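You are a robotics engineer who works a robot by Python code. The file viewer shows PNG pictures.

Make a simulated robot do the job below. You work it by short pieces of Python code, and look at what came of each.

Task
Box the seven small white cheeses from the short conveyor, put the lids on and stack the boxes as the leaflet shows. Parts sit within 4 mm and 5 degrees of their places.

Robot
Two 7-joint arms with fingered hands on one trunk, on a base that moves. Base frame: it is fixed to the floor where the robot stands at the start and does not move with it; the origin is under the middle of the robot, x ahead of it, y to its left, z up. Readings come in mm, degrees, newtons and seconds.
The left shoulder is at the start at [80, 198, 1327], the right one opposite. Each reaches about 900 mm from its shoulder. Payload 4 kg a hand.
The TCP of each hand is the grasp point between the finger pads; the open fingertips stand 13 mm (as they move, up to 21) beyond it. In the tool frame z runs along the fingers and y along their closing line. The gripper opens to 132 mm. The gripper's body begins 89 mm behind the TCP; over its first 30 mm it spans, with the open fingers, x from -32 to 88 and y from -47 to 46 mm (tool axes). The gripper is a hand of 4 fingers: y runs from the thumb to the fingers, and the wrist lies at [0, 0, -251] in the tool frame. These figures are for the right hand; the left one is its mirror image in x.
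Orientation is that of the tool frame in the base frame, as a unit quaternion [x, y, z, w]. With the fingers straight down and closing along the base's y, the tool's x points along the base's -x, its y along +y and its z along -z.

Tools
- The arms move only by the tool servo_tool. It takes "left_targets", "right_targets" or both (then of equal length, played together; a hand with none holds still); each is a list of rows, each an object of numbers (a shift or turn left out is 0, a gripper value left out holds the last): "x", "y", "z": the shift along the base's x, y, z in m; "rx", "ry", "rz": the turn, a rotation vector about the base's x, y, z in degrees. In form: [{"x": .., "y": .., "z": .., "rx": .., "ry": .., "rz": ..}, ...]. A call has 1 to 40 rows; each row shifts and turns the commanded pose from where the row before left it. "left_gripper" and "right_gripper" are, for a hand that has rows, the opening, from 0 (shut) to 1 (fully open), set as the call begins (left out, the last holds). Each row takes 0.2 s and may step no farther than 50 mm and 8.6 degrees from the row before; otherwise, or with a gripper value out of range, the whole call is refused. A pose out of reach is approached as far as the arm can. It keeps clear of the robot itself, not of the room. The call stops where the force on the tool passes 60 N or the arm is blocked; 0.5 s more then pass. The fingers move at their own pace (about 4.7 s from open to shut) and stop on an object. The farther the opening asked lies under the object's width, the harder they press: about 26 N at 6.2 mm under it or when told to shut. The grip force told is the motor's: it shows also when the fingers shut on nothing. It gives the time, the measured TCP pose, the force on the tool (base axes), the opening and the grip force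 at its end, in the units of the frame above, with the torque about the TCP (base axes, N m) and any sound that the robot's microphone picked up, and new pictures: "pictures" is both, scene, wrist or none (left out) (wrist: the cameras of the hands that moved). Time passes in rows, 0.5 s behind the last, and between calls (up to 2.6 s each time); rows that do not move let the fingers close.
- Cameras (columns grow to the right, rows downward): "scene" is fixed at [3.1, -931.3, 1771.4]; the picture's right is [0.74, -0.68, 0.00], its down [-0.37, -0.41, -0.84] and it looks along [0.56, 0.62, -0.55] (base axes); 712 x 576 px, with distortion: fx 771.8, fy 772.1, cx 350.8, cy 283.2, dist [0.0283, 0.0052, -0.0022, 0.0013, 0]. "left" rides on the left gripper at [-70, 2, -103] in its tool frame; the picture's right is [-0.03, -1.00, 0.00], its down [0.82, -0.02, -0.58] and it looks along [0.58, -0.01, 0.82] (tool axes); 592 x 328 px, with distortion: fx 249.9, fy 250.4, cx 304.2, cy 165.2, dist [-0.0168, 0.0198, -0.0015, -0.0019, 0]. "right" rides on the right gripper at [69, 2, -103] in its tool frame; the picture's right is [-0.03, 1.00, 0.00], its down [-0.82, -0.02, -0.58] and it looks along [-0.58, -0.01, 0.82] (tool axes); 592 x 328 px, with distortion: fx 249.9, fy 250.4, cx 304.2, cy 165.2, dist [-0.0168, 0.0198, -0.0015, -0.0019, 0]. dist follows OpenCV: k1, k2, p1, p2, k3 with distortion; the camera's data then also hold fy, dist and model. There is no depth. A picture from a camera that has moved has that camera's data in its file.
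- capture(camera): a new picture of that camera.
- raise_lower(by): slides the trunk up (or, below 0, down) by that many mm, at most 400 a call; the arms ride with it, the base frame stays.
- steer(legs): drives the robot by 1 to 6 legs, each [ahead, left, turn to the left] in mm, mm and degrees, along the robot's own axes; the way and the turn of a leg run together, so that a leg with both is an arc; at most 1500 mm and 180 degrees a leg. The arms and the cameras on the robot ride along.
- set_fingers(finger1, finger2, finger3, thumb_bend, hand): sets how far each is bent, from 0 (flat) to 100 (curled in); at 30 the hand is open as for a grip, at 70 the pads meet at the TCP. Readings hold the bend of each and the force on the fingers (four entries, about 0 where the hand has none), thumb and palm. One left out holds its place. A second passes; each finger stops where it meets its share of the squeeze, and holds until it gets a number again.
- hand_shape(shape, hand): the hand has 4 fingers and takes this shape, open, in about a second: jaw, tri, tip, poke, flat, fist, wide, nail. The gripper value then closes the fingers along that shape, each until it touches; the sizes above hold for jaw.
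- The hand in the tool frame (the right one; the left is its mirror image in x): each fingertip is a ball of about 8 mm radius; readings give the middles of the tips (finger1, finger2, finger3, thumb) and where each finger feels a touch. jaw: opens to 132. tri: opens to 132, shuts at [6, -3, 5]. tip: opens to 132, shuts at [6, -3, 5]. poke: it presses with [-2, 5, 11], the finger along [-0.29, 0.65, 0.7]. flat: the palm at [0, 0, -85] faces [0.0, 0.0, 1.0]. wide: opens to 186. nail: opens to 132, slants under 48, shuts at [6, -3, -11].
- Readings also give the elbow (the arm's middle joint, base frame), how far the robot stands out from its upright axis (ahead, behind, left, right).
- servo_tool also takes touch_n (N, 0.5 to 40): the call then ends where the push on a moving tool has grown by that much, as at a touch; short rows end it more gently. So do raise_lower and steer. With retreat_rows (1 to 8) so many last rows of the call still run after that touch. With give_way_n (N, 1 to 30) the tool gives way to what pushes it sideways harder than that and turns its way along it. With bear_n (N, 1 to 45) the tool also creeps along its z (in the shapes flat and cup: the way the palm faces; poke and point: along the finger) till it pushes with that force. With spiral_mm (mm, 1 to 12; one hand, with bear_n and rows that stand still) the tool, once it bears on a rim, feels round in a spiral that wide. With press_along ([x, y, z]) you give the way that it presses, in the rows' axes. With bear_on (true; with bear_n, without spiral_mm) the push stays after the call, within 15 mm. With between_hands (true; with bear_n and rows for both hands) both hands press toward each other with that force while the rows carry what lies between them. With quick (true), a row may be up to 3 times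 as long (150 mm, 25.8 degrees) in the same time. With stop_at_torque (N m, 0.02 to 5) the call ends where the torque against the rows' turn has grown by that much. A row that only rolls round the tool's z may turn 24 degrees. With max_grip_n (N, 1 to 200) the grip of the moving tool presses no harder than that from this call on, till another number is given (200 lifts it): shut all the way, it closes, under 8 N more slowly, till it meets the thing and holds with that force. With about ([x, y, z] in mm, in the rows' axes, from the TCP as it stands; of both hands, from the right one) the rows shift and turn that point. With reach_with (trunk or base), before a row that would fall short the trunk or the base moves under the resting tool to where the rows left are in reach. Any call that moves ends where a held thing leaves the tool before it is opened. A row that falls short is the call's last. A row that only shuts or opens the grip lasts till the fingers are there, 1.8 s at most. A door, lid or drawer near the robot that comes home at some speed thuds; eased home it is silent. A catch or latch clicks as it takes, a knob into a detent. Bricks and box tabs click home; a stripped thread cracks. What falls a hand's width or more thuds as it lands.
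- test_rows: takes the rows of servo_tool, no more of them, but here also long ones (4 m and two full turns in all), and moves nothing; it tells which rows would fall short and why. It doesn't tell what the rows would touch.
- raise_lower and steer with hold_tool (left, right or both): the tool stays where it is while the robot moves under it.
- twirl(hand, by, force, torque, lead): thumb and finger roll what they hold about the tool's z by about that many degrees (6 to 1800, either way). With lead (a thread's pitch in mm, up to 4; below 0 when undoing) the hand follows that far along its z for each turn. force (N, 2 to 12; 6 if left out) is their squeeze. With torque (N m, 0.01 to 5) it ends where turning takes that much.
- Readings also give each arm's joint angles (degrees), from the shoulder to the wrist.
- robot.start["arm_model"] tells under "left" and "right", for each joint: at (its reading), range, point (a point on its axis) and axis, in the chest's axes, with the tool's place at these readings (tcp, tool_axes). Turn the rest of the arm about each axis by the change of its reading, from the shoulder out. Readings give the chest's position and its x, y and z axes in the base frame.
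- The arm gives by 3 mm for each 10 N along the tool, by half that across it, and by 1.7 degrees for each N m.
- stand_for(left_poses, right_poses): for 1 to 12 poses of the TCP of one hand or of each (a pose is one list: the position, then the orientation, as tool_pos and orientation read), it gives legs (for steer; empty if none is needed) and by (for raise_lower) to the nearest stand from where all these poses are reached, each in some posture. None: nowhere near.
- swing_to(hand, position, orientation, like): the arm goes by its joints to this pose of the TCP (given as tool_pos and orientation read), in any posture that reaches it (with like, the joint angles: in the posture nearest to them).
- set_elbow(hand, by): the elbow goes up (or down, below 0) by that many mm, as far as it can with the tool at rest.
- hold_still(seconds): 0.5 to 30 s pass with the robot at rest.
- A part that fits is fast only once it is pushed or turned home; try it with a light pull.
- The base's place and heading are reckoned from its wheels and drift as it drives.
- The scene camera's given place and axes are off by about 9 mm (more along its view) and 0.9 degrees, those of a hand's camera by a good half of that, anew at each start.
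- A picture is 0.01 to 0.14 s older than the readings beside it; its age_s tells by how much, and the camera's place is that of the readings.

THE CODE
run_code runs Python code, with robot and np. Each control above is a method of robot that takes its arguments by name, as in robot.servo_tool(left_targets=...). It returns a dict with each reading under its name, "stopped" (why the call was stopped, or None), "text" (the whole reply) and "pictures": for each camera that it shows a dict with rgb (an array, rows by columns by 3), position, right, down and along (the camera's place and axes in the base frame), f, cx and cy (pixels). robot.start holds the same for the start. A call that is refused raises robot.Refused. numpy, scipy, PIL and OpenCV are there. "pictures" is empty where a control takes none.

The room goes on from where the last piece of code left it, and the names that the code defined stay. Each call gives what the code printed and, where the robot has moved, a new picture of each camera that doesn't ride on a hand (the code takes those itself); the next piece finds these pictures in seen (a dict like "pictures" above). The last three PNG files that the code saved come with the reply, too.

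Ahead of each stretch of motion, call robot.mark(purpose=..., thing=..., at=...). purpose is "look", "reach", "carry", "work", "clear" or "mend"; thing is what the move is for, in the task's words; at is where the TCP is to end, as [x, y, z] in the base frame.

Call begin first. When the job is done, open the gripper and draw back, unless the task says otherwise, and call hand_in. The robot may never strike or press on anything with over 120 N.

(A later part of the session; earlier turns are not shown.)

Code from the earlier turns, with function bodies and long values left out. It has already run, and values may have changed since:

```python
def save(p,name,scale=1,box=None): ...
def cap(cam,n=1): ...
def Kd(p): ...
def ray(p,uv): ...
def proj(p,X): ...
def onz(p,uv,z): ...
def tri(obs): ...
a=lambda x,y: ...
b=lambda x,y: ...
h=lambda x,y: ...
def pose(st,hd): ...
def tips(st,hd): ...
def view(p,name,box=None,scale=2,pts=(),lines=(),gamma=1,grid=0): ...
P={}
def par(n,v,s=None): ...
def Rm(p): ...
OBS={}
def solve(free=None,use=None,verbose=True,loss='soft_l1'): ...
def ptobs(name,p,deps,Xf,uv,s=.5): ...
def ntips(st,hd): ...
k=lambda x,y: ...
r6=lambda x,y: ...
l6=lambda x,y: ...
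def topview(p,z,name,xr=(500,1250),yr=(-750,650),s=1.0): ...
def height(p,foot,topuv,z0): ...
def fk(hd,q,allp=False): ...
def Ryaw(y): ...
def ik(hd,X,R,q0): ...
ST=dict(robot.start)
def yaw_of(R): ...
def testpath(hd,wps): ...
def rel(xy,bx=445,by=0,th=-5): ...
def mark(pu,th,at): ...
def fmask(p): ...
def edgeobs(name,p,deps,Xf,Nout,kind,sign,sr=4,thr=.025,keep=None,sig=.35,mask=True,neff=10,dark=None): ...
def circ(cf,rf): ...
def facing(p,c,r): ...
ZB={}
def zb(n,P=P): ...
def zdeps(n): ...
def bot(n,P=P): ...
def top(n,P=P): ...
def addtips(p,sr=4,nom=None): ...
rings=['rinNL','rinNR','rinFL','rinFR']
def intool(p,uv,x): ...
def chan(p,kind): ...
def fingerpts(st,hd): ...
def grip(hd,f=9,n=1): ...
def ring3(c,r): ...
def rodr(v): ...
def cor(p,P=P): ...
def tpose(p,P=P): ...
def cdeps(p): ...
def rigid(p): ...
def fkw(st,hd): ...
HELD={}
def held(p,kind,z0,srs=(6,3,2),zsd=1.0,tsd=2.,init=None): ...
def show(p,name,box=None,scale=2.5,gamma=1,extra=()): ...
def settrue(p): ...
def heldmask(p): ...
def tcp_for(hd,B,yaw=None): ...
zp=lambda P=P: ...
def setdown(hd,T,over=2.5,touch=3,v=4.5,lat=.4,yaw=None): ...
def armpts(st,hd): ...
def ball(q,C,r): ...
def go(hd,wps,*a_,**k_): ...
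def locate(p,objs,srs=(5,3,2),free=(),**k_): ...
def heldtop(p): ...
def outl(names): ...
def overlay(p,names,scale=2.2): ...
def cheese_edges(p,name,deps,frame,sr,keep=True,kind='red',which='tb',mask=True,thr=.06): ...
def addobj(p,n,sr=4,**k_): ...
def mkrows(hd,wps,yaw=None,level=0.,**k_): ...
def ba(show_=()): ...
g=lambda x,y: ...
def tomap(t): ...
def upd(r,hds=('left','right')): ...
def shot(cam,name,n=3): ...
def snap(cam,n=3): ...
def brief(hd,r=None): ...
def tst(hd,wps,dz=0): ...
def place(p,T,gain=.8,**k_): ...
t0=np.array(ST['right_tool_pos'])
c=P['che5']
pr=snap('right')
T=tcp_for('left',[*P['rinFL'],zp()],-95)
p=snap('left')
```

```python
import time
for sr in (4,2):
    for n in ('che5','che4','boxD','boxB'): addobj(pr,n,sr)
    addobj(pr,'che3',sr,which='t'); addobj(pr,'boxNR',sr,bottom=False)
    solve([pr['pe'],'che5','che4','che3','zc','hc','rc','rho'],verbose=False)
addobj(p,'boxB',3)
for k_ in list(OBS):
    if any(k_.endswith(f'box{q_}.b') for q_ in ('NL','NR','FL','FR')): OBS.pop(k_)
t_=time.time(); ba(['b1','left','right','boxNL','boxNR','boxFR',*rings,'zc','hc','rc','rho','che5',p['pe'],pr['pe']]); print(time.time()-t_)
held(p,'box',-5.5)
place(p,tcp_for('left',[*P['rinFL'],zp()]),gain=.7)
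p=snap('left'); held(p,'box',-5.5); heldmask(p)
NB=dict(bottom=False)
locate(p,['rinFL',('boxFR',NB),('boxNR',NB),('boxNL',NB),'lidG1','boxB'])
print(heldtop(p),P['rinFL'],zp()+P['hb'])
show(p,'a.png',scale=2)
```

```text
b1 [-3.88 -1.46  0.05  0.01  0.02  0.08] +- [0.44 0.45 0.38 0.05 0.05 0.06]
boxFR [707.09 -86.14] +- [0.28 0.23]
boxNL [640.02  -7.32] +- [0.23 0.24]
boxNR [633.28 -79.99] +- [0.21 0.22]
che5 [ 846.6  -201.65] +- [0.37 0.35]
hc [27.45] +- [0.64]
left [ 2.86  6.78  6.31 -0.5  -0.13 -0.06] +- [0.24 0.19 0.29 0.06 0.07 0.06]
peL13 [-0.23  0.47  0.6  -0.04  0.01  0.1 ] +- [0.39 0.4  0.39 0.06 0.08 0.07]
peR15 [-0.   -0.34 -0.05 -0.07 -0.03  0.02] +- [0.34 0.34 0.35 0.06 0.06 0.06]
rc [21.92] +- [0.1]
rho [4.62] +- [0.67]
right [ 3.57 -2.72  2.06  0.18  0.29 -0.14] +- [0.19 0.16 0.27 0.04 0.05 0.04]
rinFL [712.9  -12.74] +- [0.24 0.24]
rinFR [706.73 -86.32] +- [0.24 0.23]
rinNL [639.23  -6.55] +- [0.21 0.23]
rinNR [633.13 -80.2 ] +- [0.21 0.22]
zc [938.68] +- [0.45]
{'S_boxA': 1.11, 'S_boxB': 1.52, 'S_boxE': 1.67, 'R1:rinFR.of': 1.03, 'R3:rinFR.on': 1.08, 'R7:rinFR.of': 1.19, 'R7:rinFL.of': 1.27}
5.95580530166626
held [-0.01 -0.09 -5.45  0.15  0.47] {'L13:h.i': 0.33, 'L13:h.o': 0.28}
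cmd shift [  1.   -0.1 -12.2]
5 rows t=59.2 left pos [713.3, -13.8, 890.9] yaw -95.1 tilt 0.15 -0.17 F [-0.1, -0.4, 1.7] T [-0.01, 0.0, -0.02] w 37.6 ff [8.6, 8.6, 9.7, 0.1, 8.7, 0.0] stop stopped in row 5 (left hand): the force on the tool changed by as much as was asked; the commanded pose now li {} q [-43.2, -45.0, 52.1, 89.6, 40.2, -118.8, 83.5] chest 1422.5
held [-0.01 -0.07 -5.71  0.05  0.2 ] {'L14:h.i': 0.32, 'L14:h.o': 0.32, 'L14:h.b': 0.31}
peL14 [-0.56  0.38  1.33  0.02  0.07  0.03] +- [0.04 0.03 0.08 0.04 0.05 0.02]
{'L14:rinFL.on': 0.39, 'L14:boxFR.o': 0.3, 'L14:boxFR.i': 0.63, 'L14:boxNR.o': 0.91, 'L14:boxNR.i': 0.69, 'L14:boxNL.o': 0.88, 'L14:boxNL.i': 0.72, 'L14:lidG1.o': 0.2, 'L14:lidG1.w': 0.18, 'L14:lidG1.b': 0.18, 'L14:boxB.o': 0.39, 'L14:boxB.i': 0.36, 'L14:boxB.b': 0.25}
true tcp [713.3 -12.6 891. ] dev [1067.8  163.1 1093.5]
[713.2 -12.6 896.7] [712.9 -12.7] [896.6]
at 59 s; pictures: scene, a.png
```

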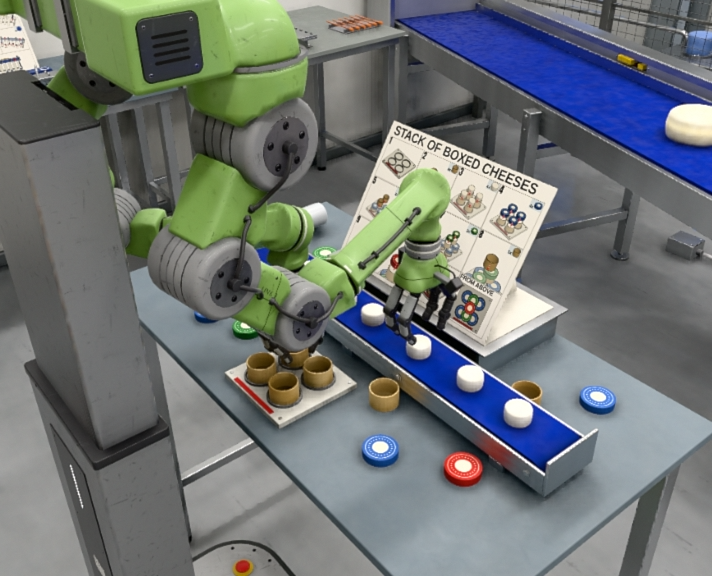

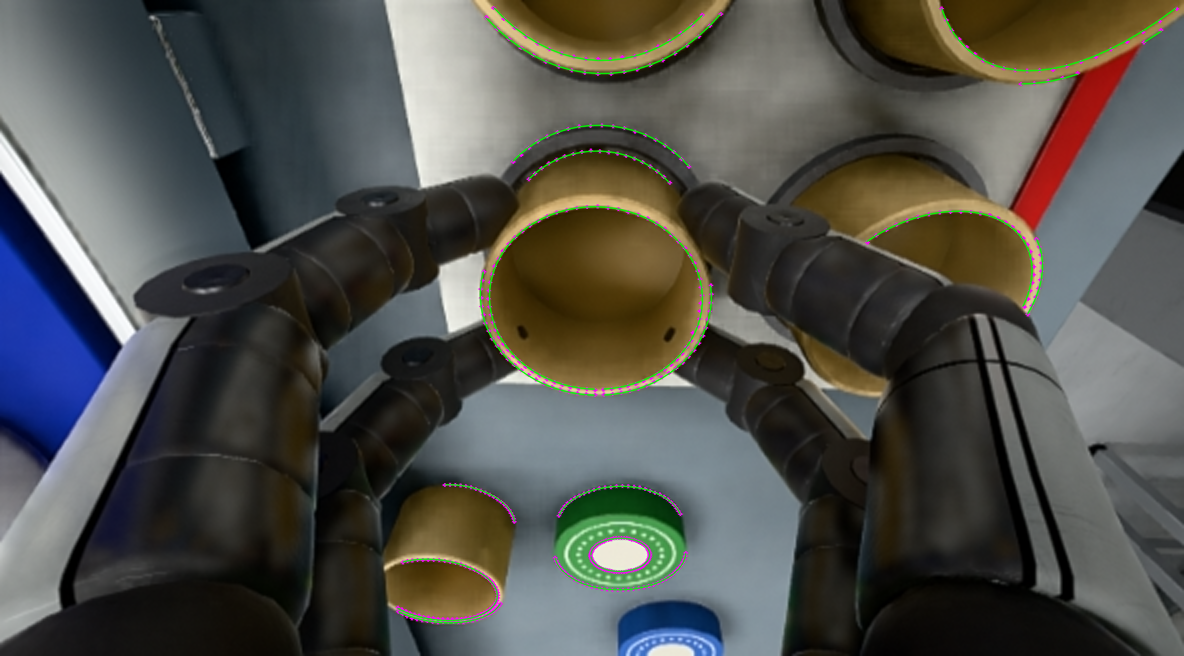

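```python
par('boxFL',heldtop(p)[:2],.6); ZB['boxFL']=(['zt','hp'],zp)
settrue(p); t0=np.array(ST['left_tool_pos']); c=P['che2']
mark('clear','box',[*c,972])
go('left',[t0+[0,0,62],[810,72,975],[*c,972]],yaw=-95,w=51,pre=2,blend=[25,40])
pl=snap('left')
settrue(pr); c=P['che5']; G=[*c,P['zc'][0]-3]
mark('reach','cheese',G)
go('right',[G],v=18)
p=snap('right'); locate(p,['che5','che4','boxD'])
grip('right',5)
p3=snap('right'); held(p3,'che',tpose(p)[0][2]-top('che5')[2])
save(np.vstack([show(p,None,scale=2.2),show(p3,None,scale=2.2)]),'a.png'); print(ST['right_fingertips'],ST['right_touch'])
```

```text
11 rows t=62.7 left pos [875.8, 130.7, 971.3] yaw -95.1 tilt -0.01 -0.16 F [-0.3, -0.1, 0.1] T [0.01, -0.01, -0.01] w 51.7 ff [0.0, 0.0, 0.0, 0.1, 0.0, 0.0] stop  {} q [-1.9, -31.4, 62.4, 79.2, 55.8, -142.1, 57.5] chest 1420.2
3 rows t=63.8 right pos [846.5, -202.2, 935.3] yaw 85.1 tilt 0.08 -0.08 F [-0.3, 0.4, 0.0] T [-0.03, -0.01, -0.02] w 51.8 ff [0.1, 0.0, 0.0, 0.0, 0.0, 0.0] stop  {} q [-8.6, -31.6, 60.8, 74.5, 132.5, 130.4, -38.9] chest 1420.2
peR16 [-0.83 -0.02 -0.46 -0.09 -0.07 -0.  ] +- [0.07 0.07 0.11 0.05 0.06 0.04]
{'R16:che5.t': 0.25, 'R16:che5.b': 0.19, 'R16:che4.t': 0.16, 'R16:che4.b': 0.56, 'R16:boxD.o': 0.31, 'R16:boxD.i': 0.16, 'R16:boxD.b': 1.12}
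true tcp [ 845.7 -202.3  935. ] dev [1053.2 -154.9  995. ]
t=66.2 right pos [846.6, -201.7, 935.7] yaw 85.1 tilt 0.07 -0.25 F [0.1, 0.3, -0.1] T [0.0, 0.01, -0.02] w 27.2 ff [2.5, 3.0, 3.2, 0.1, 2.2, 0.0] stop  {'right_mean force': [0.02, -0.05, 0.02]} q [-8.7, -31.6, 60.8, 74.6, 132.5, 130.5, -38.8] chest 1420.2
held [-0.5  -0.46 -3.57 -0.83 -0.51] {'R17:h.t': 0.19, 'R17:h.b': 0.19}
[[18.1, 20.6, 5.8], [-18.5, 21.0, 5.5], [-16.8, -21.6, 4.3], [18.8, -20.9, 4.9]] [[15.0, 14.9, 5.7], [-15.8, 15.8, 5.1], [-15.0, -16.2, 4.6], [15.4, -16.7, 4.9]]
at 66 s; pictures: scene, a.png
```

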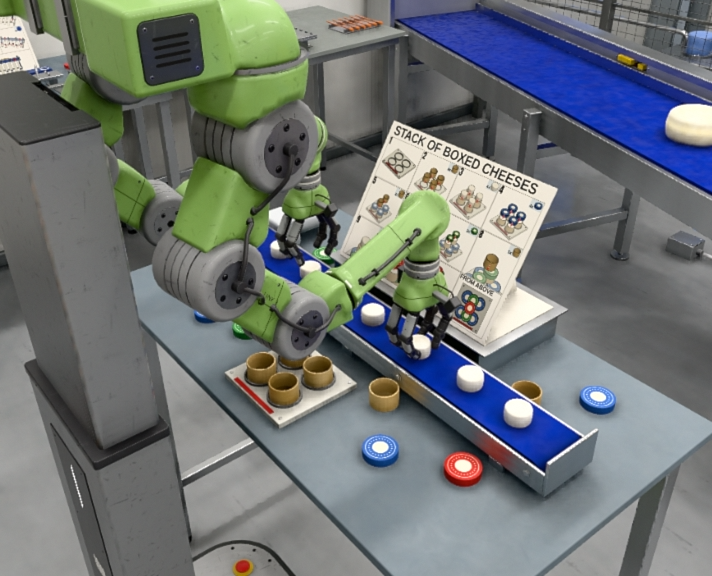

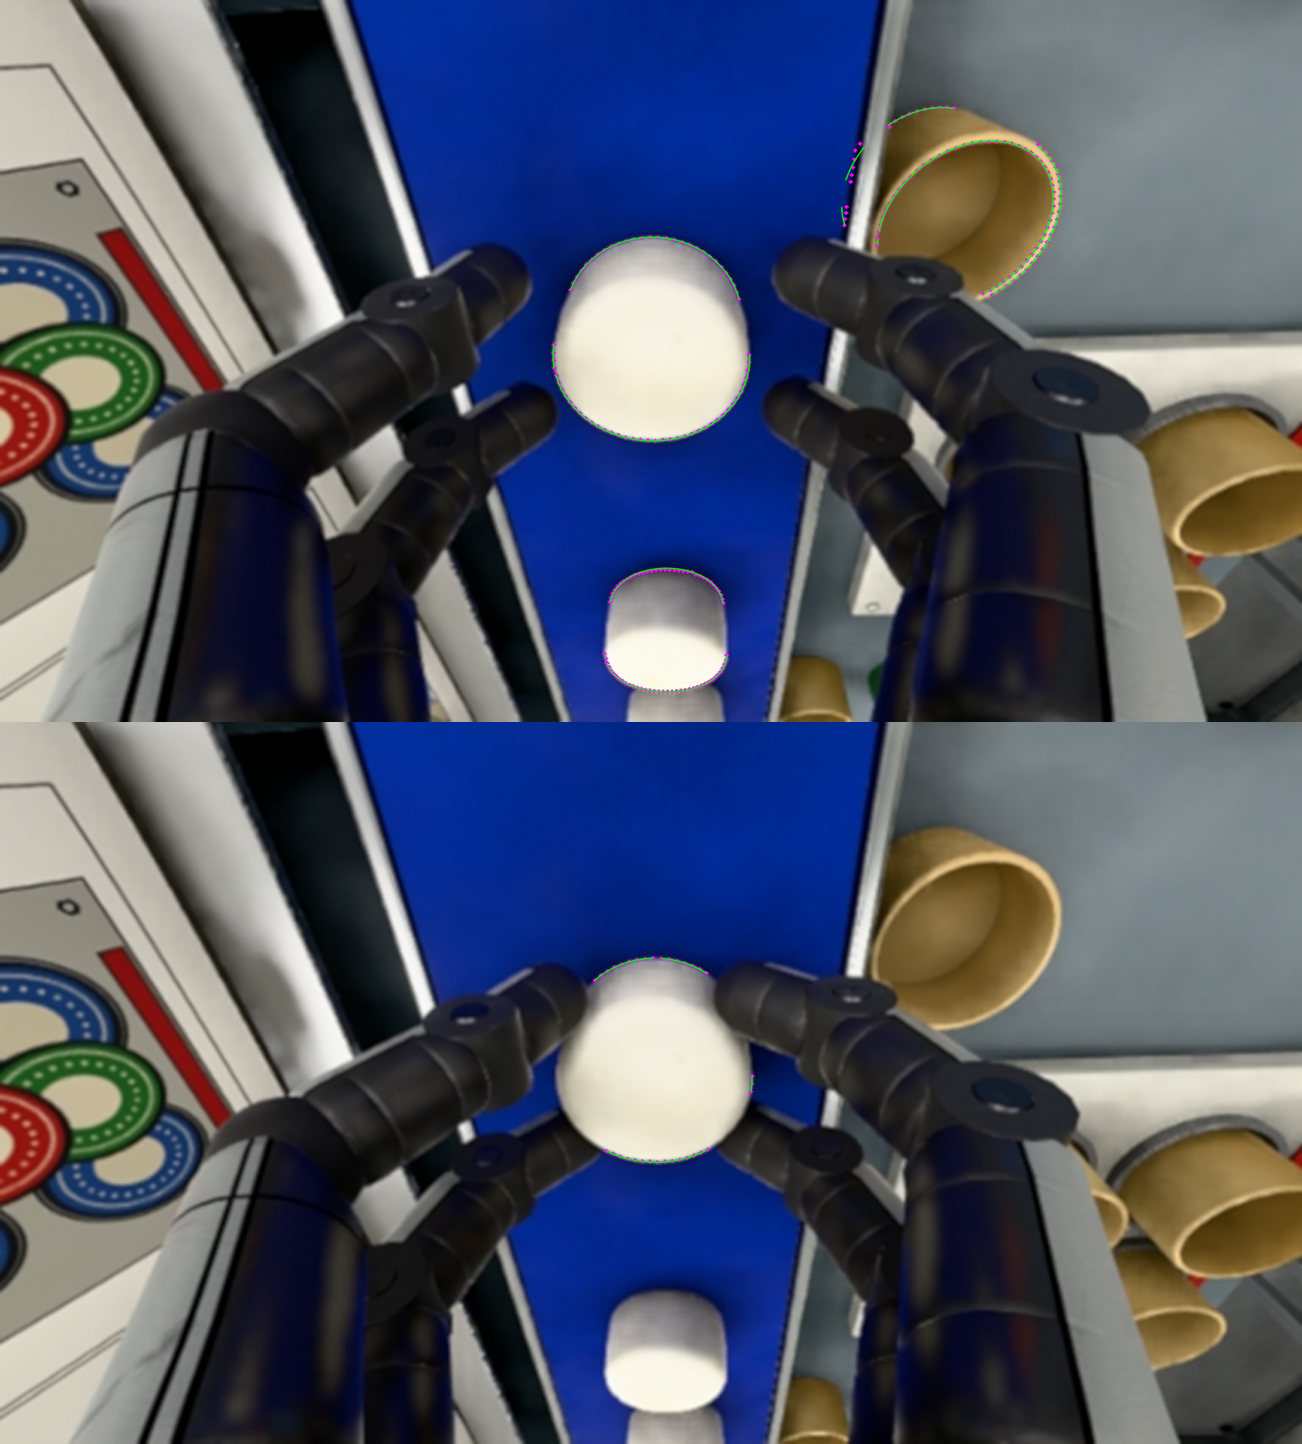

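```python
OBS.pop('R16:boxD.b',None);OBS.pop('R15:boxD.b',None)
cheese_edges.__defaults__=(True,'min','tb',True,.06)
settrue(p); t0=np.array(ST['right_tool_pos']); T=tcp_for('right',top('boxNR'),85); H0=HELD['right'][1].copy()
mark('carry','cheese',[*T[:2],911])
go('right',[t0+[0,0,42],T+[30,-15,48],T+[0,0,10]],yaw=85,blend=[25,25],v=36)
p=snap('right'); held(p,'che',H0[2],srs=(3,2),tsd=1,init=H0); heldmask(p); locate(p,[('boxNR',NB),('boxFR',NB),('boxNL',NB),('rinNR',dict(parts='o',keep=facing(p,top('rinNR'),32)>.3)),'lidG1'])
print(tcp_for('right',top('boxNR')))
show(p,'a.png')
```

```text
11 rows t=68.8 right pos [634.0, -82.0, 928.9] yaw 85.1 tilt 0.15 -0.33 F [0.0, 0.2, -1.8] T [0.0, 0.02, 0.05] w 27.9 ff [2.8, 2.9, 3.5, 0.0, 3.0, 0.1] stop  {} q [-55.5, -52.8, 45.2, 110.6, 133.1, 129.4, 8.7] chest 1420.6
held [-0.57 -0.14 -3.36 -0.04  0.01] {'R18:h.t': 0.38, 'R18:h.b': 0.19}
peR18 [-0.66  0.44  1.09  0.01 -0.06 -0.02] +- [0.1  0.06 0.13 0.03 0.07 0.04]
{'R18:boxNR.i': 0.21, 'R18:boxFR.o': 0.36, 'R18:boxFR.i': 0.21, 'R18:boxNL.o': 0.22, 'R18:boxNL.i': 0.35, 'R18:rinNR.on': 0.24, 'R18:lidG1.o': 0.44, 'R18:lidG1.w': 0.17, 'R18:lidG1.b': 0.22}
true tcp [633.3 -80.9 930.5] dev [1053.3 -155.1  995. ]
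[633.1 -80.5 920.7]
at 69 s; pictures: scene, a.png
```

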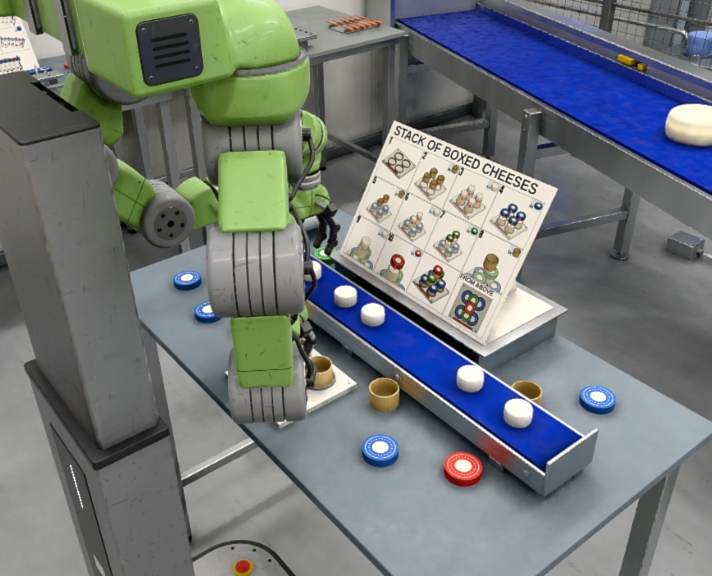

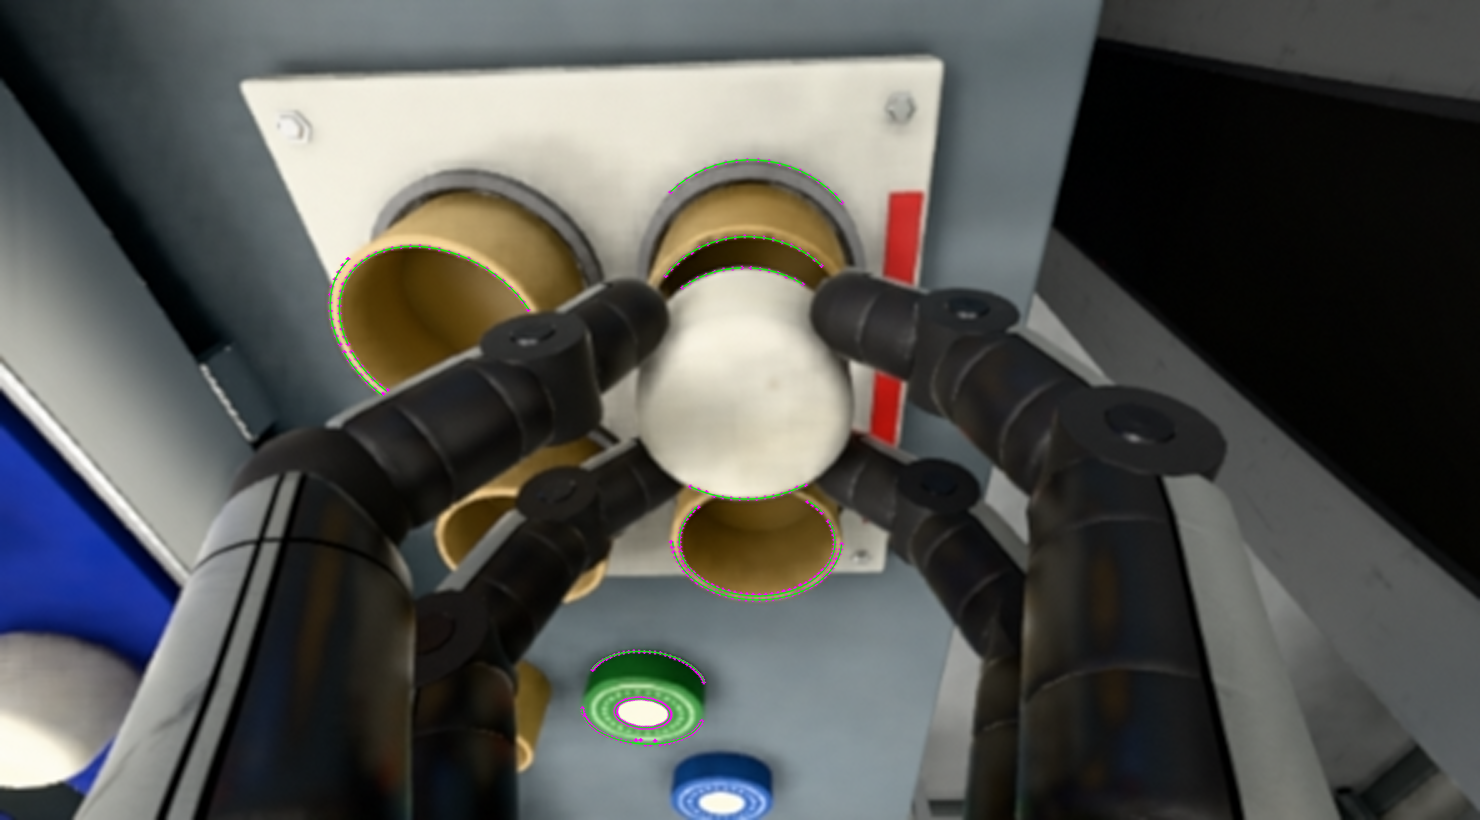

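```python
def insert(p,box):
    hd=p['cam']; T=tcp_for(hd,top(box)); T[2]=top(box)[2]+14.3; settrue(p); t=np.array(ST[hd+'_tool_pos']); T[:2]=t[:2]+.85*(T[:2]-t[:2]); print('cmd shift',T-t)
    return go(hd,[[*T[:2],t[2]-6],T],v=5,v0=5,v1=3,acc=2,blend=2,kw=dict(touch_n=3))
def ringo(p,n): return (n,dict(parts='o',keep=facing(p,top(n),32)>.3))
insert(p,'boxNR')
p=snap('right'); held(p,'che',H0[2],srs=(3,2),tsd=1,init=H0); heldmask(p); locate(p,[('boxFR',NB),('boxNL',NB),ringo(p,'rinNR'),ringo(p,'rinFR'),'lidG1'])
print(heldtop(p),top('boxNR'))
view(p,'a.png',(150,30,450,280),4)
```

```text
cmd shift [ -0.1   0.3 -19.6]
5 rows t=70.1 right pos [634.9, -80.4, 912.1] yaw 85.1 tilt 0.08 -0.08 F [-0.4, 0.5, -0.5] T [-0.02, -0.01, 0.03] w 27.8 ff [2.7, 3.3, 3.8, 0.0, 3.0, 0.0] stop  {} q [-55.3, -50.9, 41.9, 109.5, 135.8, 125.2, 11.1] chest 1420.6
held [-2.06 -0.22 -2.2  -0.48  0.41] {'R19:h.t': 0.49, 'R19:h.b': 0.9}
peR19 [ 0.02 -0.37 -0.63 -0.05 -0.05 -0.02] +- [0.1  0.06 0.11 0.03 0.07 0.04]
{'R19:boxFR.o': 0.42, 'R19:boxFR.i': 0.23, 'R19:boxNL.o': 0.2, 'R19:boxNL.i': 0.3, 'R19:rinNR.on': 0.26, 'R19:rinFR.on': 0.22, 'R19:lidG1.o': 0.32, 'R19:lidG1.w': 0.15, 'R19:lidG1.b': 0.27}
true tcp [633.4 -80.8 912.3] dev [1053.6 -155.3  996.4]
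[633.8 -78.7 914.5] [633.3 -80.  896.6]
at 70 s; pictures: scene, a.png
```

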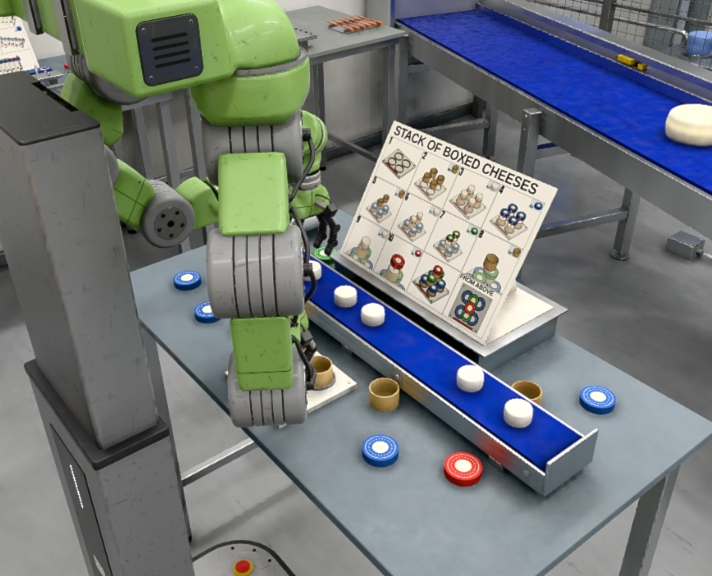

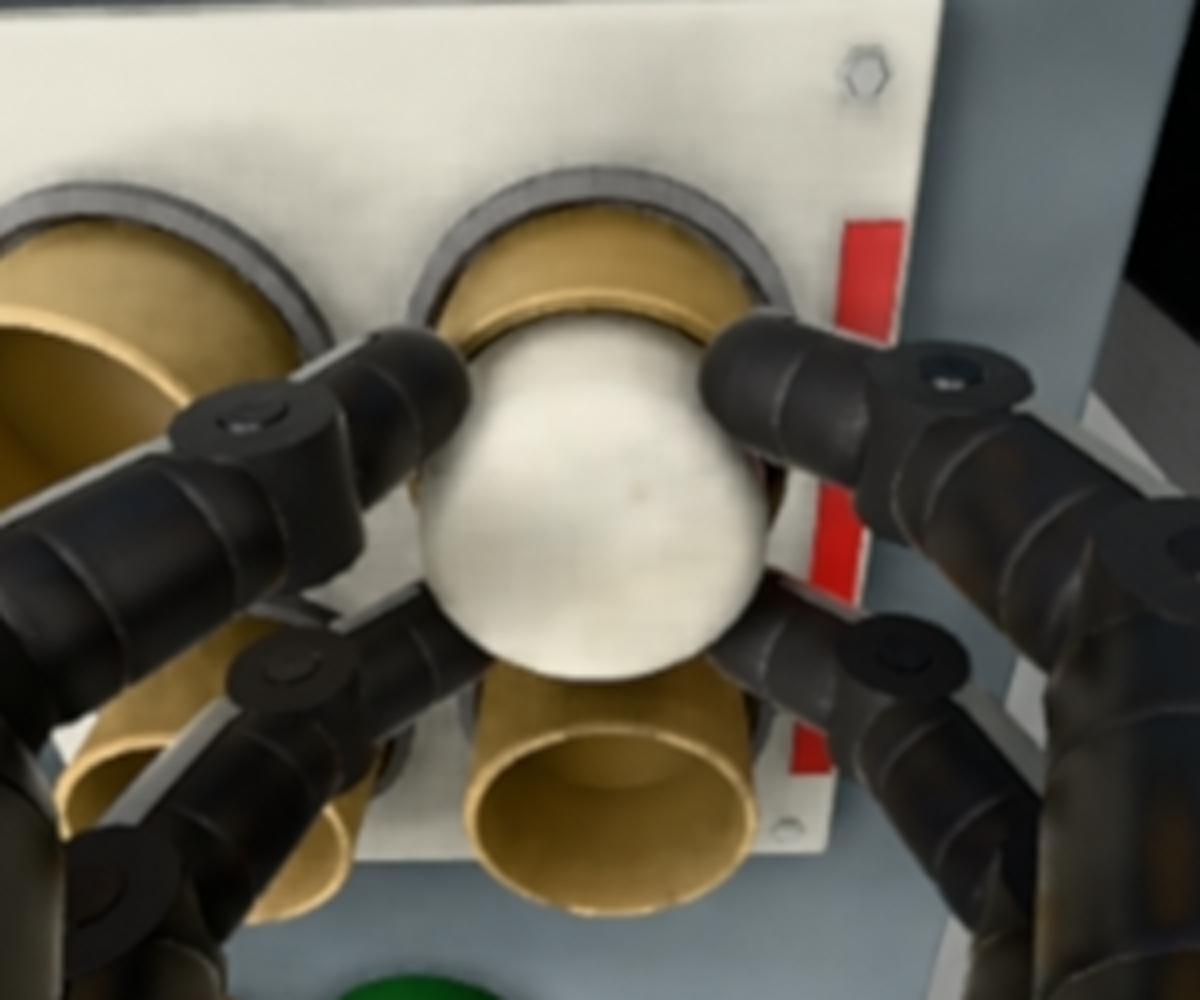

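```python
def opn(hd,w):
    r=upd(robot.servo_tool(**{hd+'_targets':[dict(x=0.)],hd+'_gripper':w/132})); brief(hd); return r
mark('clear','cheese',[*P['che6'],972])
opn('right',50)
p=snap('right'); locate(p,[('boxNR',NB),('boxFR',NB),('boxNL',NB),ringo(p,'rinNR'),ringo(p,'rinFR'),'lidG1'],srs=(3,2),free=['boxNR'])
def chk_cheese(p,box):
    nm='in'+box; par(nm,[*P[box],zb(box)+3+P['hc'][0]],[3,3,3]); T=lambda P:P[nm]
    for sr in (4,2):
        cheese_edges(p,nm,[nm],lambda P:(P[nm],np.eye(3)),sr,which='t',keep=facing(p,P[nm],22)<-.05); r=solve([nm],verbose=False)
    print('cheese in',box,P[nm]-top(box),r)
chk_cheese(p,'boxNR')
show(p,'a.png',(150,30,450,280),4)
```

```text
t=71.5 right pos [634.9, -79.9, 911.9] yaw 85.1 tilt 0.08 -0.08 F [0.2, 0.4, -0.1] T [0.02, -0.01, -0.01] w 49.0 ff [0.1, 0.0, 0.1, 0.1, 0.0, 0.0] stop  {'right_mean force': [0.16, -0.12, 0.09]} q [-55.4, -50.9, 41.8, 109.5, 135.8, 125.2, 11.3] chest 1420.6
peR20 [-0.71 -0.51 -0.12 -0.03  0.08  0.04] +- [0.08 0.06 0.09 0.03 0.07 0.03]
boxNR [633.25 -80.  ] +- [0.02 0.02]
{'R20:boxNR.o': 0.75, 'R20:boxNR.i': 0.59, 'R20:boxFR.o': 0.5, 'R20:boxFR.i': 0.32, 'R20:boxNL.o': 0.36, 'R20:boxNL.i': 0.33, 'R20:rinNR.on': 0.5, 'R20:rinFR.on': 0.41, 'R20:lidG1.o': 0.37, 'R20:lidG1.w': 0.17, 'R20:lidG1.b': 0.2}
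true tcp [633.7 -80.2 912.2] dev [1053.8 -154.7  996.2]
cheese in boxNR [-0.8  0.7 -3.9] {'R20:inboxNR.t': 0.12}
at 72 s; pictures: scene, a.png
```

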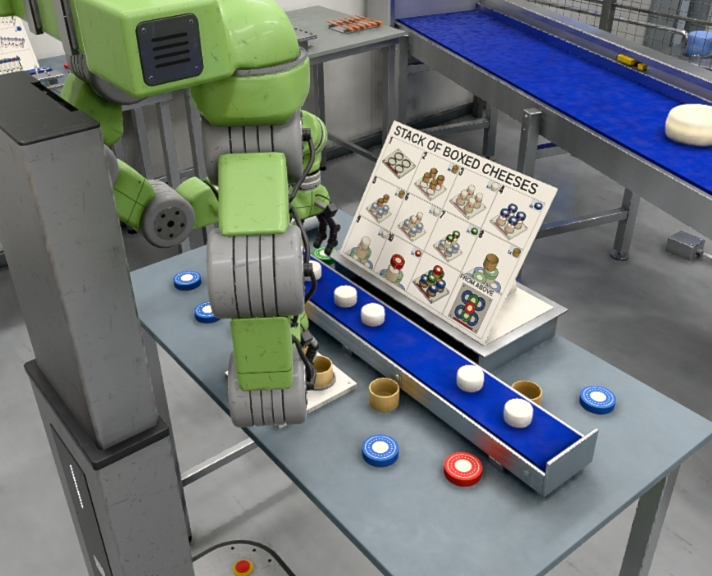

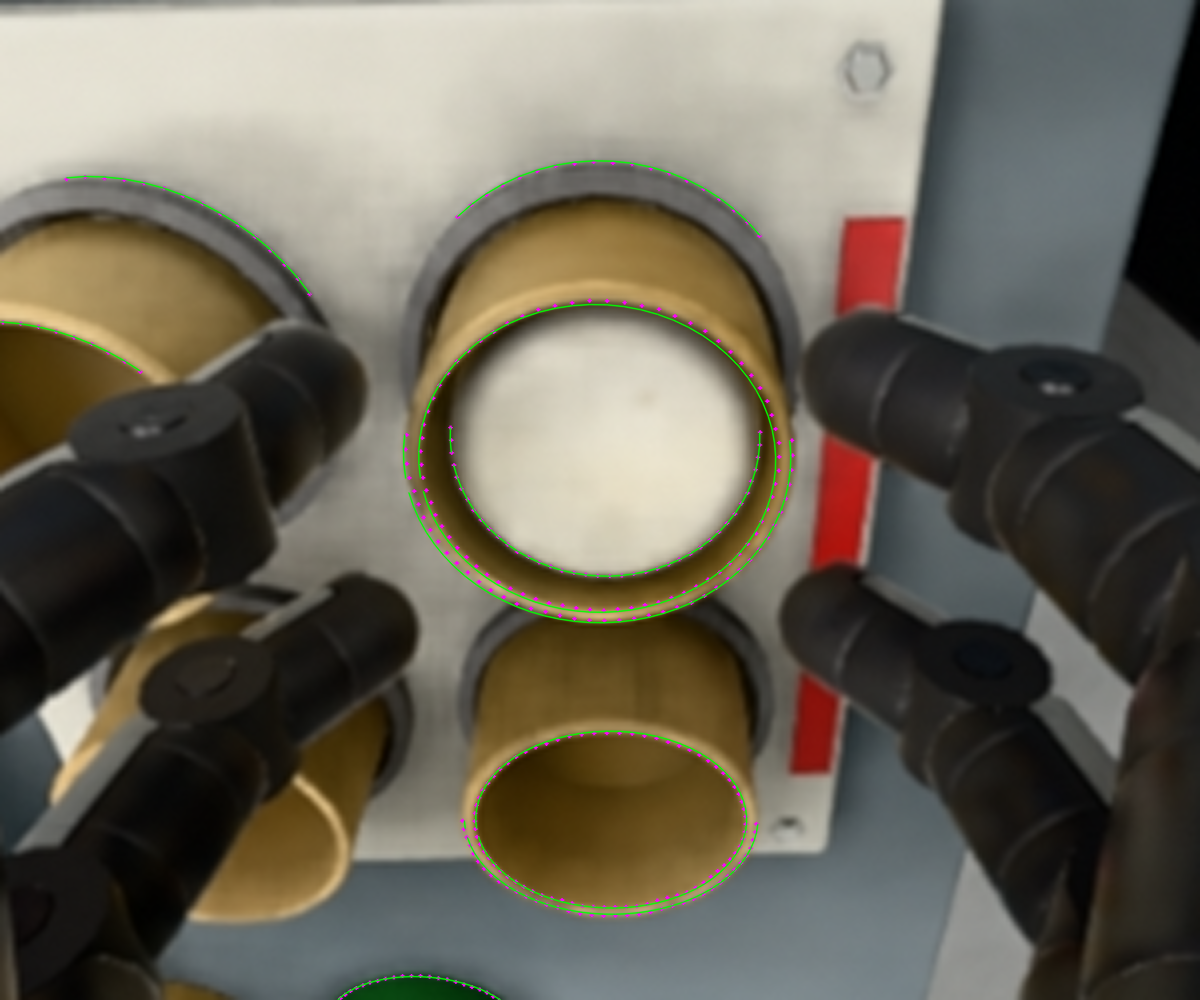

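```python
def renew(n,keep=None,sd=1.0):
    for k_ in [k_ for k_,v in OBS.items() if n in v[0] and not (keep and k_.startswith(keep+':'))]: OBS.pop(k_)
    par(n,P[n],sd)
for k_ in [k_ for k_ in OBS if ':inbox' in k_]: OBS.pop(k_)
renew('boxNR',p['name']); print(solve([p['pe'],'boxNR']))
HH={}
def take_cheese(p,n,others):
    hd=p['cam']; locate(p,[n]+others,free=[n]); settrue(p); G=[*P[n],P['zc'][0]-2.7]
    assert np.linalg.norm(np.array(G[:2])-tpose(p)[0][:2])<6
    mark('reach','cheese',G); go(hd,[G],v=18)
    p=snap(hd); locate(p,[n]+others); z0=tpose(p)[0][2]-top(n)[2]; assert -5.5<z0<-.8,z0
    grip(hd,5)
    p3=snap(hd); HH[hd]=held(p3,'che',z0,tsd=1).copy(); settrue(p); assert min(np.array(ST[hd+'_finger forces'])[[0,1,2,4]])>1
    return p3
def over_box(hd,box,via,objs,yaw=None,**k_):
    t0=np.array(ST[hd+'_tool_pos']); T=tcp_for(hd,top(box),yaw)
    mark('carry','cheese',[*T[:2],top(box)[2]+14])
    d=t0[:2]-T[:2]; d/=np.linalg.norm(d)
    go(hd,[np.r_[t0[:2],max(t0[2]+42,T[2]+10)],*via,T+np.r_[d*25,40],T+[0,0,9]],yaw=yaw,blend=25,v=36,**k_)
    p=snap(hd); held(p,'che',HH[hd][2],srs=(3,2),tsd=.7,zsd=.5,init=HH[hd]); heldmask(p); locate(p,objs(p))
    print('target',tcp_for(hd,top(box))); return p
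settrue(p); t0=np.array(ST['right_tool_pos']); c=P['che6']
mark('reach','cheese',[*c,936])
go('right',[t0+[8,-3,35],[770,-200,972],[*c,970]],yaw=85,blend=[20,60])
p=snap('right'); p3=take_cheese(p,'che6',['che4'])
p=over_box('right','boxFR',[],lambda p:[('boxNR',NB),('boxFR',NB),('boxFL',NB),ringo(p,'rinNR'),ringo(p,'rinFR'),'lidG1'],yaw=85)
save(np.vstack([show(p3,None,scale=2),show(p,None,scale=2)]),'a.png')
```

```text
peR20 [-0.96 -0.55 -0.15 -0.05 -0.07  0.02] +- [0.1  0.06 0.1  0.03 0.07 0.04]
boxNR [632.63 -80.49] +- [0.1 0.1]
{'R20:boxNR.o': 0.33, 'R20:boxNR.i': 0.15, 'R20:boxFR.o': 0.45, 'R20:boxFR.i': 0.27, 'R20:boxNL.o': 0.24, 'R20:boxNL.i': 0.28, 'R20:rinNR.on': 0.32, 'R20:rinFR.on': 0.26, 'R20:lidG1.o': 0.35, 'R20:lidG1.w': 0.17, 'R20:lidG1.b': 0.2}
11 rows t=74.3 right pos [844.7, -322.1, 967.8] yaw 85.1 tilt 0.08 -0.08 F [0.1, 0.7, 0.0] T [-0.02, -0.02, 0.0] w 49.3 ff [0.0, 0.1, 0.0, 0.1, 0.1, 0.0] stop  {} q [11.7, -31.1, 67.1, 71.7, 127.9, 137.3, -63.8] chest 1419.8
peR21 [-0.12  0.14  0.4  -0.07  0.   -0.05] +- [0.13 0.13 0.26 0.06 0.1  0.04]
che6 [ 843.92 -320.89] +- [0.08 0.07]
{'R21:che6.t': 0.15, 'R21:che6.b': 0.19, 'R21:che4.t': 0.15, 'R21:che4.b': 0.34}
true tcp [ 844.5 -320.9  969. ] dev [1054.2 -154.8  995.2]
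3 rows t=75.2 right pos [844.9, -322.4, 935.1] yaw 85.1 tilt 0.08 -0.08 F [-0.4, 0.5, 0.6] T [-0.02, 0.01, 0.03] w 49.3 ff [0.0, 0.0, 0.0, 0.1, 0.0, 0.1] stop  {} q [11.7, -28.9, 60.5, 72.4, 132.5, 130.6, -59.2] chest 1419.8
peR22 [-0.55  0.72  1.21 -0.17  0.01  0.01] +- [0.07 0.12 0.19 0.05 0.1  0.08]
{'R22:che6.t': 0.18, 'R22:che6.b': 0.18, 'R22:che4.b': 0.34}
true tcp [ 843.8 -321.2  936.7] dev [1054.  -155.1  995.9]
t=76.9 right pos [844.7, -322.5, 935.0] yaw 85.1 tilt 0.08 -0.08 F [0.3, -0.3, 0.7] T [0.01, 0.02, 0.05] w 24.5 ff [3.4, 4.1, 3.2, 0.0, 3.7, 0.0] stop  {'right_mean force': [0.27, 0.21, 0.27]} q [11.7, -29.0, 60.5, 72.5, 132.5, 130.6, -59.2] chest 1419.8
held [-0.8   0.86 -2.32 -0.41 -0.27] {'R23:h.t': 0.26, 'R23:h.b': 0.18}
11 rows t=79.6 right pos [707.6, -88.7, 928.8] yaw 85.1 tilt 0.15 -0.33 F [-0.4, 0.1, -0.6] T [-0.01, 0.01, 0.01] w 23.6 ff [3.9, 5.4, 4.8, 0.0, 5.1, 0.0] stop  {} q [-40.3, -45.2, 49.8, 99.9, 131.4, 131.9, -8.1] chest 1423.0
held [-1.07  1.03 -2.21 -0.19 -0.07] {'R24:h.t': 0.98, 'R24:h.b': 0.19}
peR24 [-0.27  0.04  0.83 -0.02  0.01  0.  ] +- [0.1  0.05 0.12 0.04 0.07 0.03]
{'R24:boxNR.o': 1.06, 'R24:boxNR.i': 0.16, 'R24:boxFR.i': 0.24, 'R24:boxFL.o': 0.28, 'R24:boxFL.i': 0.34, 'R24:rinNR.on': 0.19, 'R24:rinFR.on': 0.17, 'R24:lidG1.o': 0.44, 'R24:lidG1.w': 0.18, 'R24:lidG1.b': 0.26}
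true tcp [707.3 -87.7 930.3] dev [1053.2 -155.6  995.5]
target [708.1 -87.3 921.8]
at 80 s; pictures: scene, a.png
```

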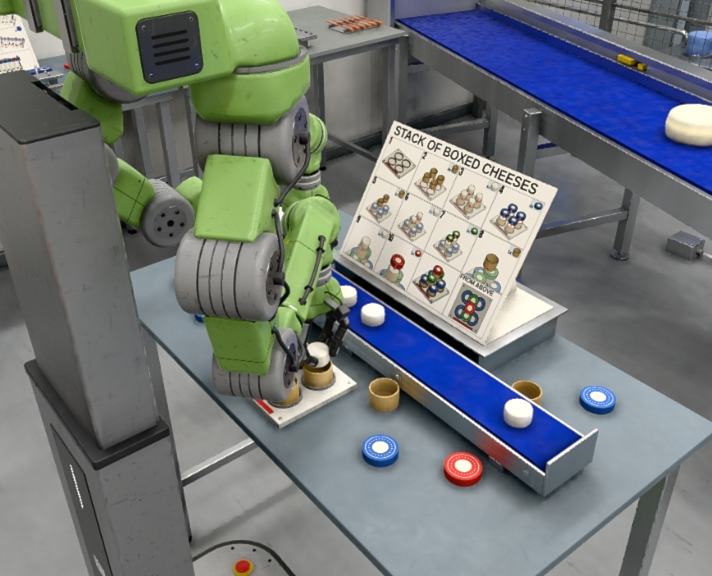

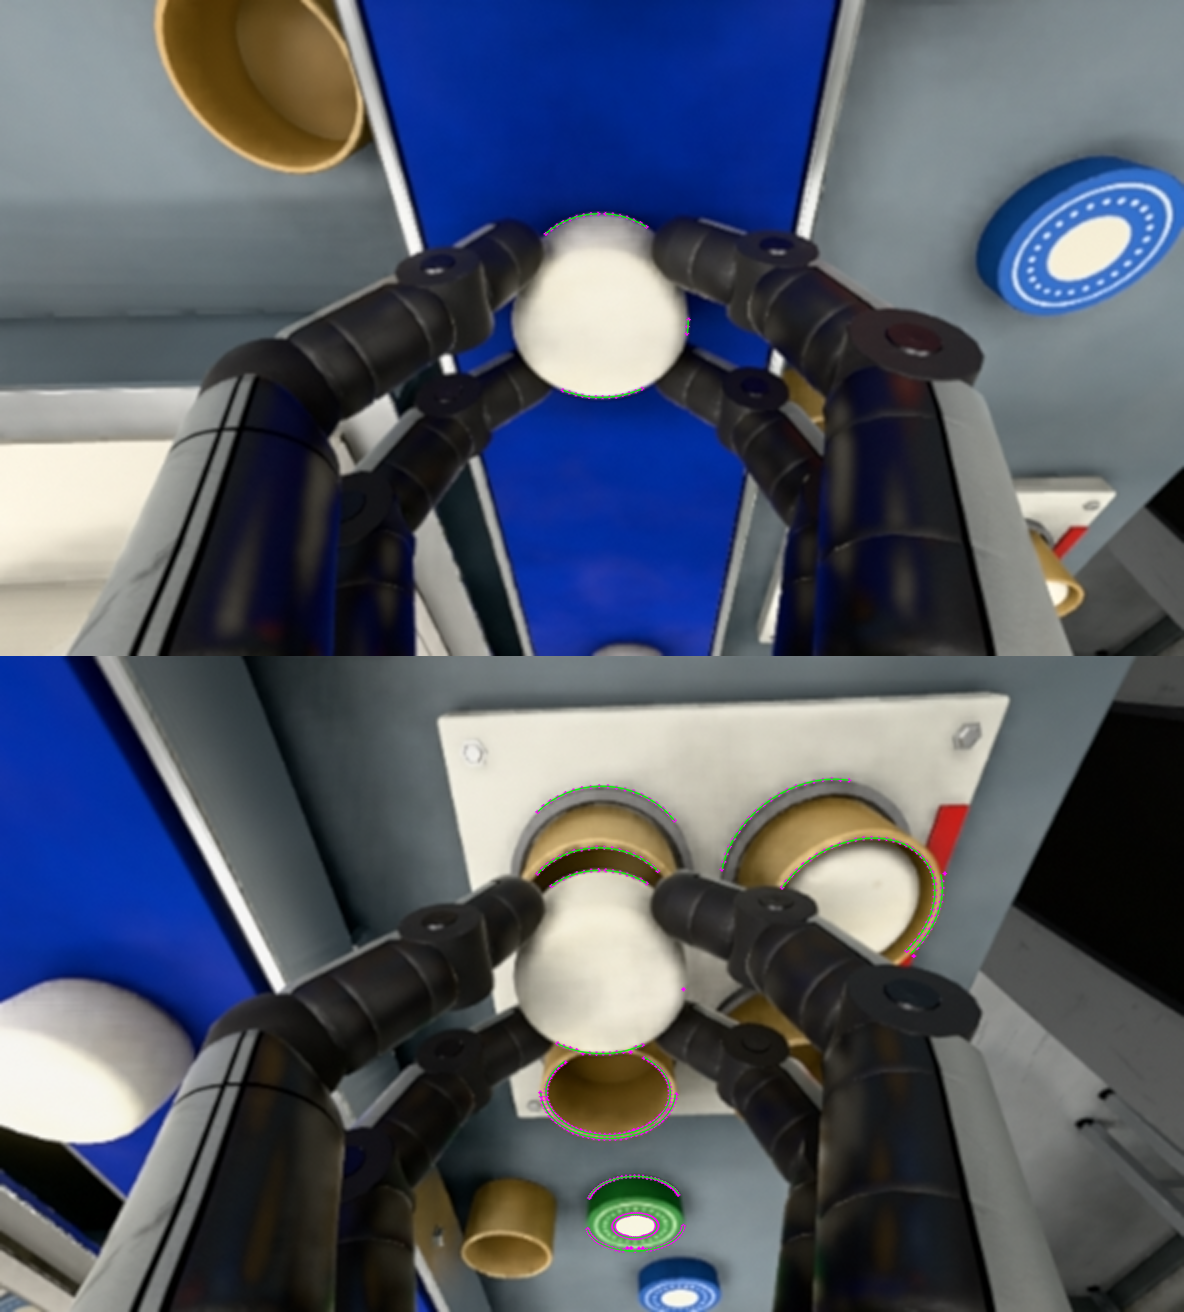

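```python
def drop_in(p,box,objs,nxt):
    hd=p['cam']; r=insert(p,box)
    p=snap(hd); heldmask(p); locate(p,[o for o in objs(p) if o[0]!=box],srs=(4,2)); ht=heldtop(p); print('cheese vs box',ht-top(box))
    assert np.linalg.norm((ht-top(box))[:2])<2.2 and (ht-top(box))[2]<23
    mark('clear','cheese',nxt); opn(hd,50)
    p=snap(hd); renew(box); locate(p,objs(p),srs=(4,2),free=[box]); chk_cheese(p,box); return p
oFR=lambda p:[('boxNR',NB),('boxFR',NB),('boxFL',NB),ringo(p,'rinNR'),ringo(p,'rinFR'),'lidG1']
c=P['lidB4']
p=drop_in(p,'boxFR',oFR,[*c,900]); show(p,'a.png',scale=2)
assert -6<P['inboxFR'][2]-top('boxFR')[2]<-1
settrue(p); t0=np.array(ST['right_tool_pos'])
mark('reach','blue lid',[*c,866])
go('right',[t0+[8,-8,35],[800,-280,975],[930,-430,972],[*c,925],[*c,900]],yaw=85,w=63,blend=[20,60,50,15])
pr=snap('right'); locate(pr,['lidB4','boxE'],free=['lidB4']); show(pr,'b.png',scale=2)
```

```text
cmd shift [  0.7   0.3 -19.4]
5 rows t=81.1 right pos [708.5, -87.2, 909.8] yaw 85.1 tilt 0.08 -0.08 F [-1.3, 0.7, 0.2] T [0.03, 0.05, -0.01] w 23.6 ff [4.2, 6.3, 4.7, 0.1, 5.4, 0.1] stop  {} q [-40.2, -43.1, 46.1, 98.9, 134.4, 127.4, -5.3] chest 1423.1
peR25 [-0.22 -0.02  0.23 -0.02  0.04 -0.01] +- [0.09 0.06 0.11 0.04 0.07 0.04]
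{'R25:boxNR.o': 0.72, 'R25:boxNR.i': 0.3, 'R25:boxFL.o': 0.2, 'R25:boxFL.i': 0.34, 'R25:rinNR.on': 0.2, 'R25:rinFR.on': 0.23, 'R25:lidG1.o': 0.17, 'R25:lidG1.w': 0.16, 'R25:lidG1.b': 0.28}
true tcp [708.3 -87.  910.9] dev [1053.5 -155.2  995.5]
cheese vs box [ 0.2  0.3 16.5]
t=82.5 right pos [708.4, -86.3, 909.2] yaw 85.1 tilt 0.07 -0.25 F [-0.8, 1.4, -1.0] T [0.0, 0.0, -0.04] w 50.5 ff [0.1, 0.0, 0.1, 0.0, 0.0, 0.1] stop  {'right_mean force': [0.19, -0.04, 0.85]} q [-40.3, -43.2, 46.0, 99.0, 134.5, 127.3, -5.2] chest 1423.0
peR26 [-0.37 -0.07  0.8  -0.04  0.07 -0.03] +- [0.1  0.05 0.1  0.04 0.08 0.04]
boxFR [707.81 -87.  ] +- [0.11 0.1 ]
{'R26:boxNR.o': 0.96, 'R26:boxNR.i': 0.44, 'R26:boxFR.o': 0.35, 'R26:boxFR.i': 0.12, 'R26:boxFL.o': 0.28, 'R26:boxFL.i': 0.31, 'R26:rinNR.on': 0.19, 'R26:rinFR.on': 0.2, 'R26:lidG1.o': 0.22, 'R26:lidG1.w': 0.15, 'R26:lidG1.b': 0.24}
true tcp [707.6 -87.  910.6] dev [1052.9 -155.3  995.3]
cheese in boxFR [-1.   2.7 -4.4] {'R26:inboxFR.t': 0.33}
16 rows t=86.3 right pos [1023.8, -462.1, 898.2] yaw 85.1 tilt -0.01 -0.16 F [0.1, -1.4, -0.1] T [-0.03, 0.01, -0.02] w 62.9 ff [0.0, 0.0, 0.0, 0.0, 0.1, 0.0] stop  {} q [20.2, 38.2, 16.7, 28.3, 149.2, 99.8, -51.0] chest 1422.8
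peR27 [ 0.58  0.1   0.5   0.03 -0.01  0.  ] +- [0.13 0.16 0.24 0.1  0.1  0.1 ]
lidB4 [1023.58 -462.93] +- [0.09 0.07]
{'R27:lidB4.o': 0.22, 'R27:lidB4.w': 0.2, 'R27:lidB4.b': 0.29}
true tcp [1024.1 -462.   899.3] dev [1053.4 -154.3  994.5]
at 86 s; pictures: scene, a.png, b.png
```

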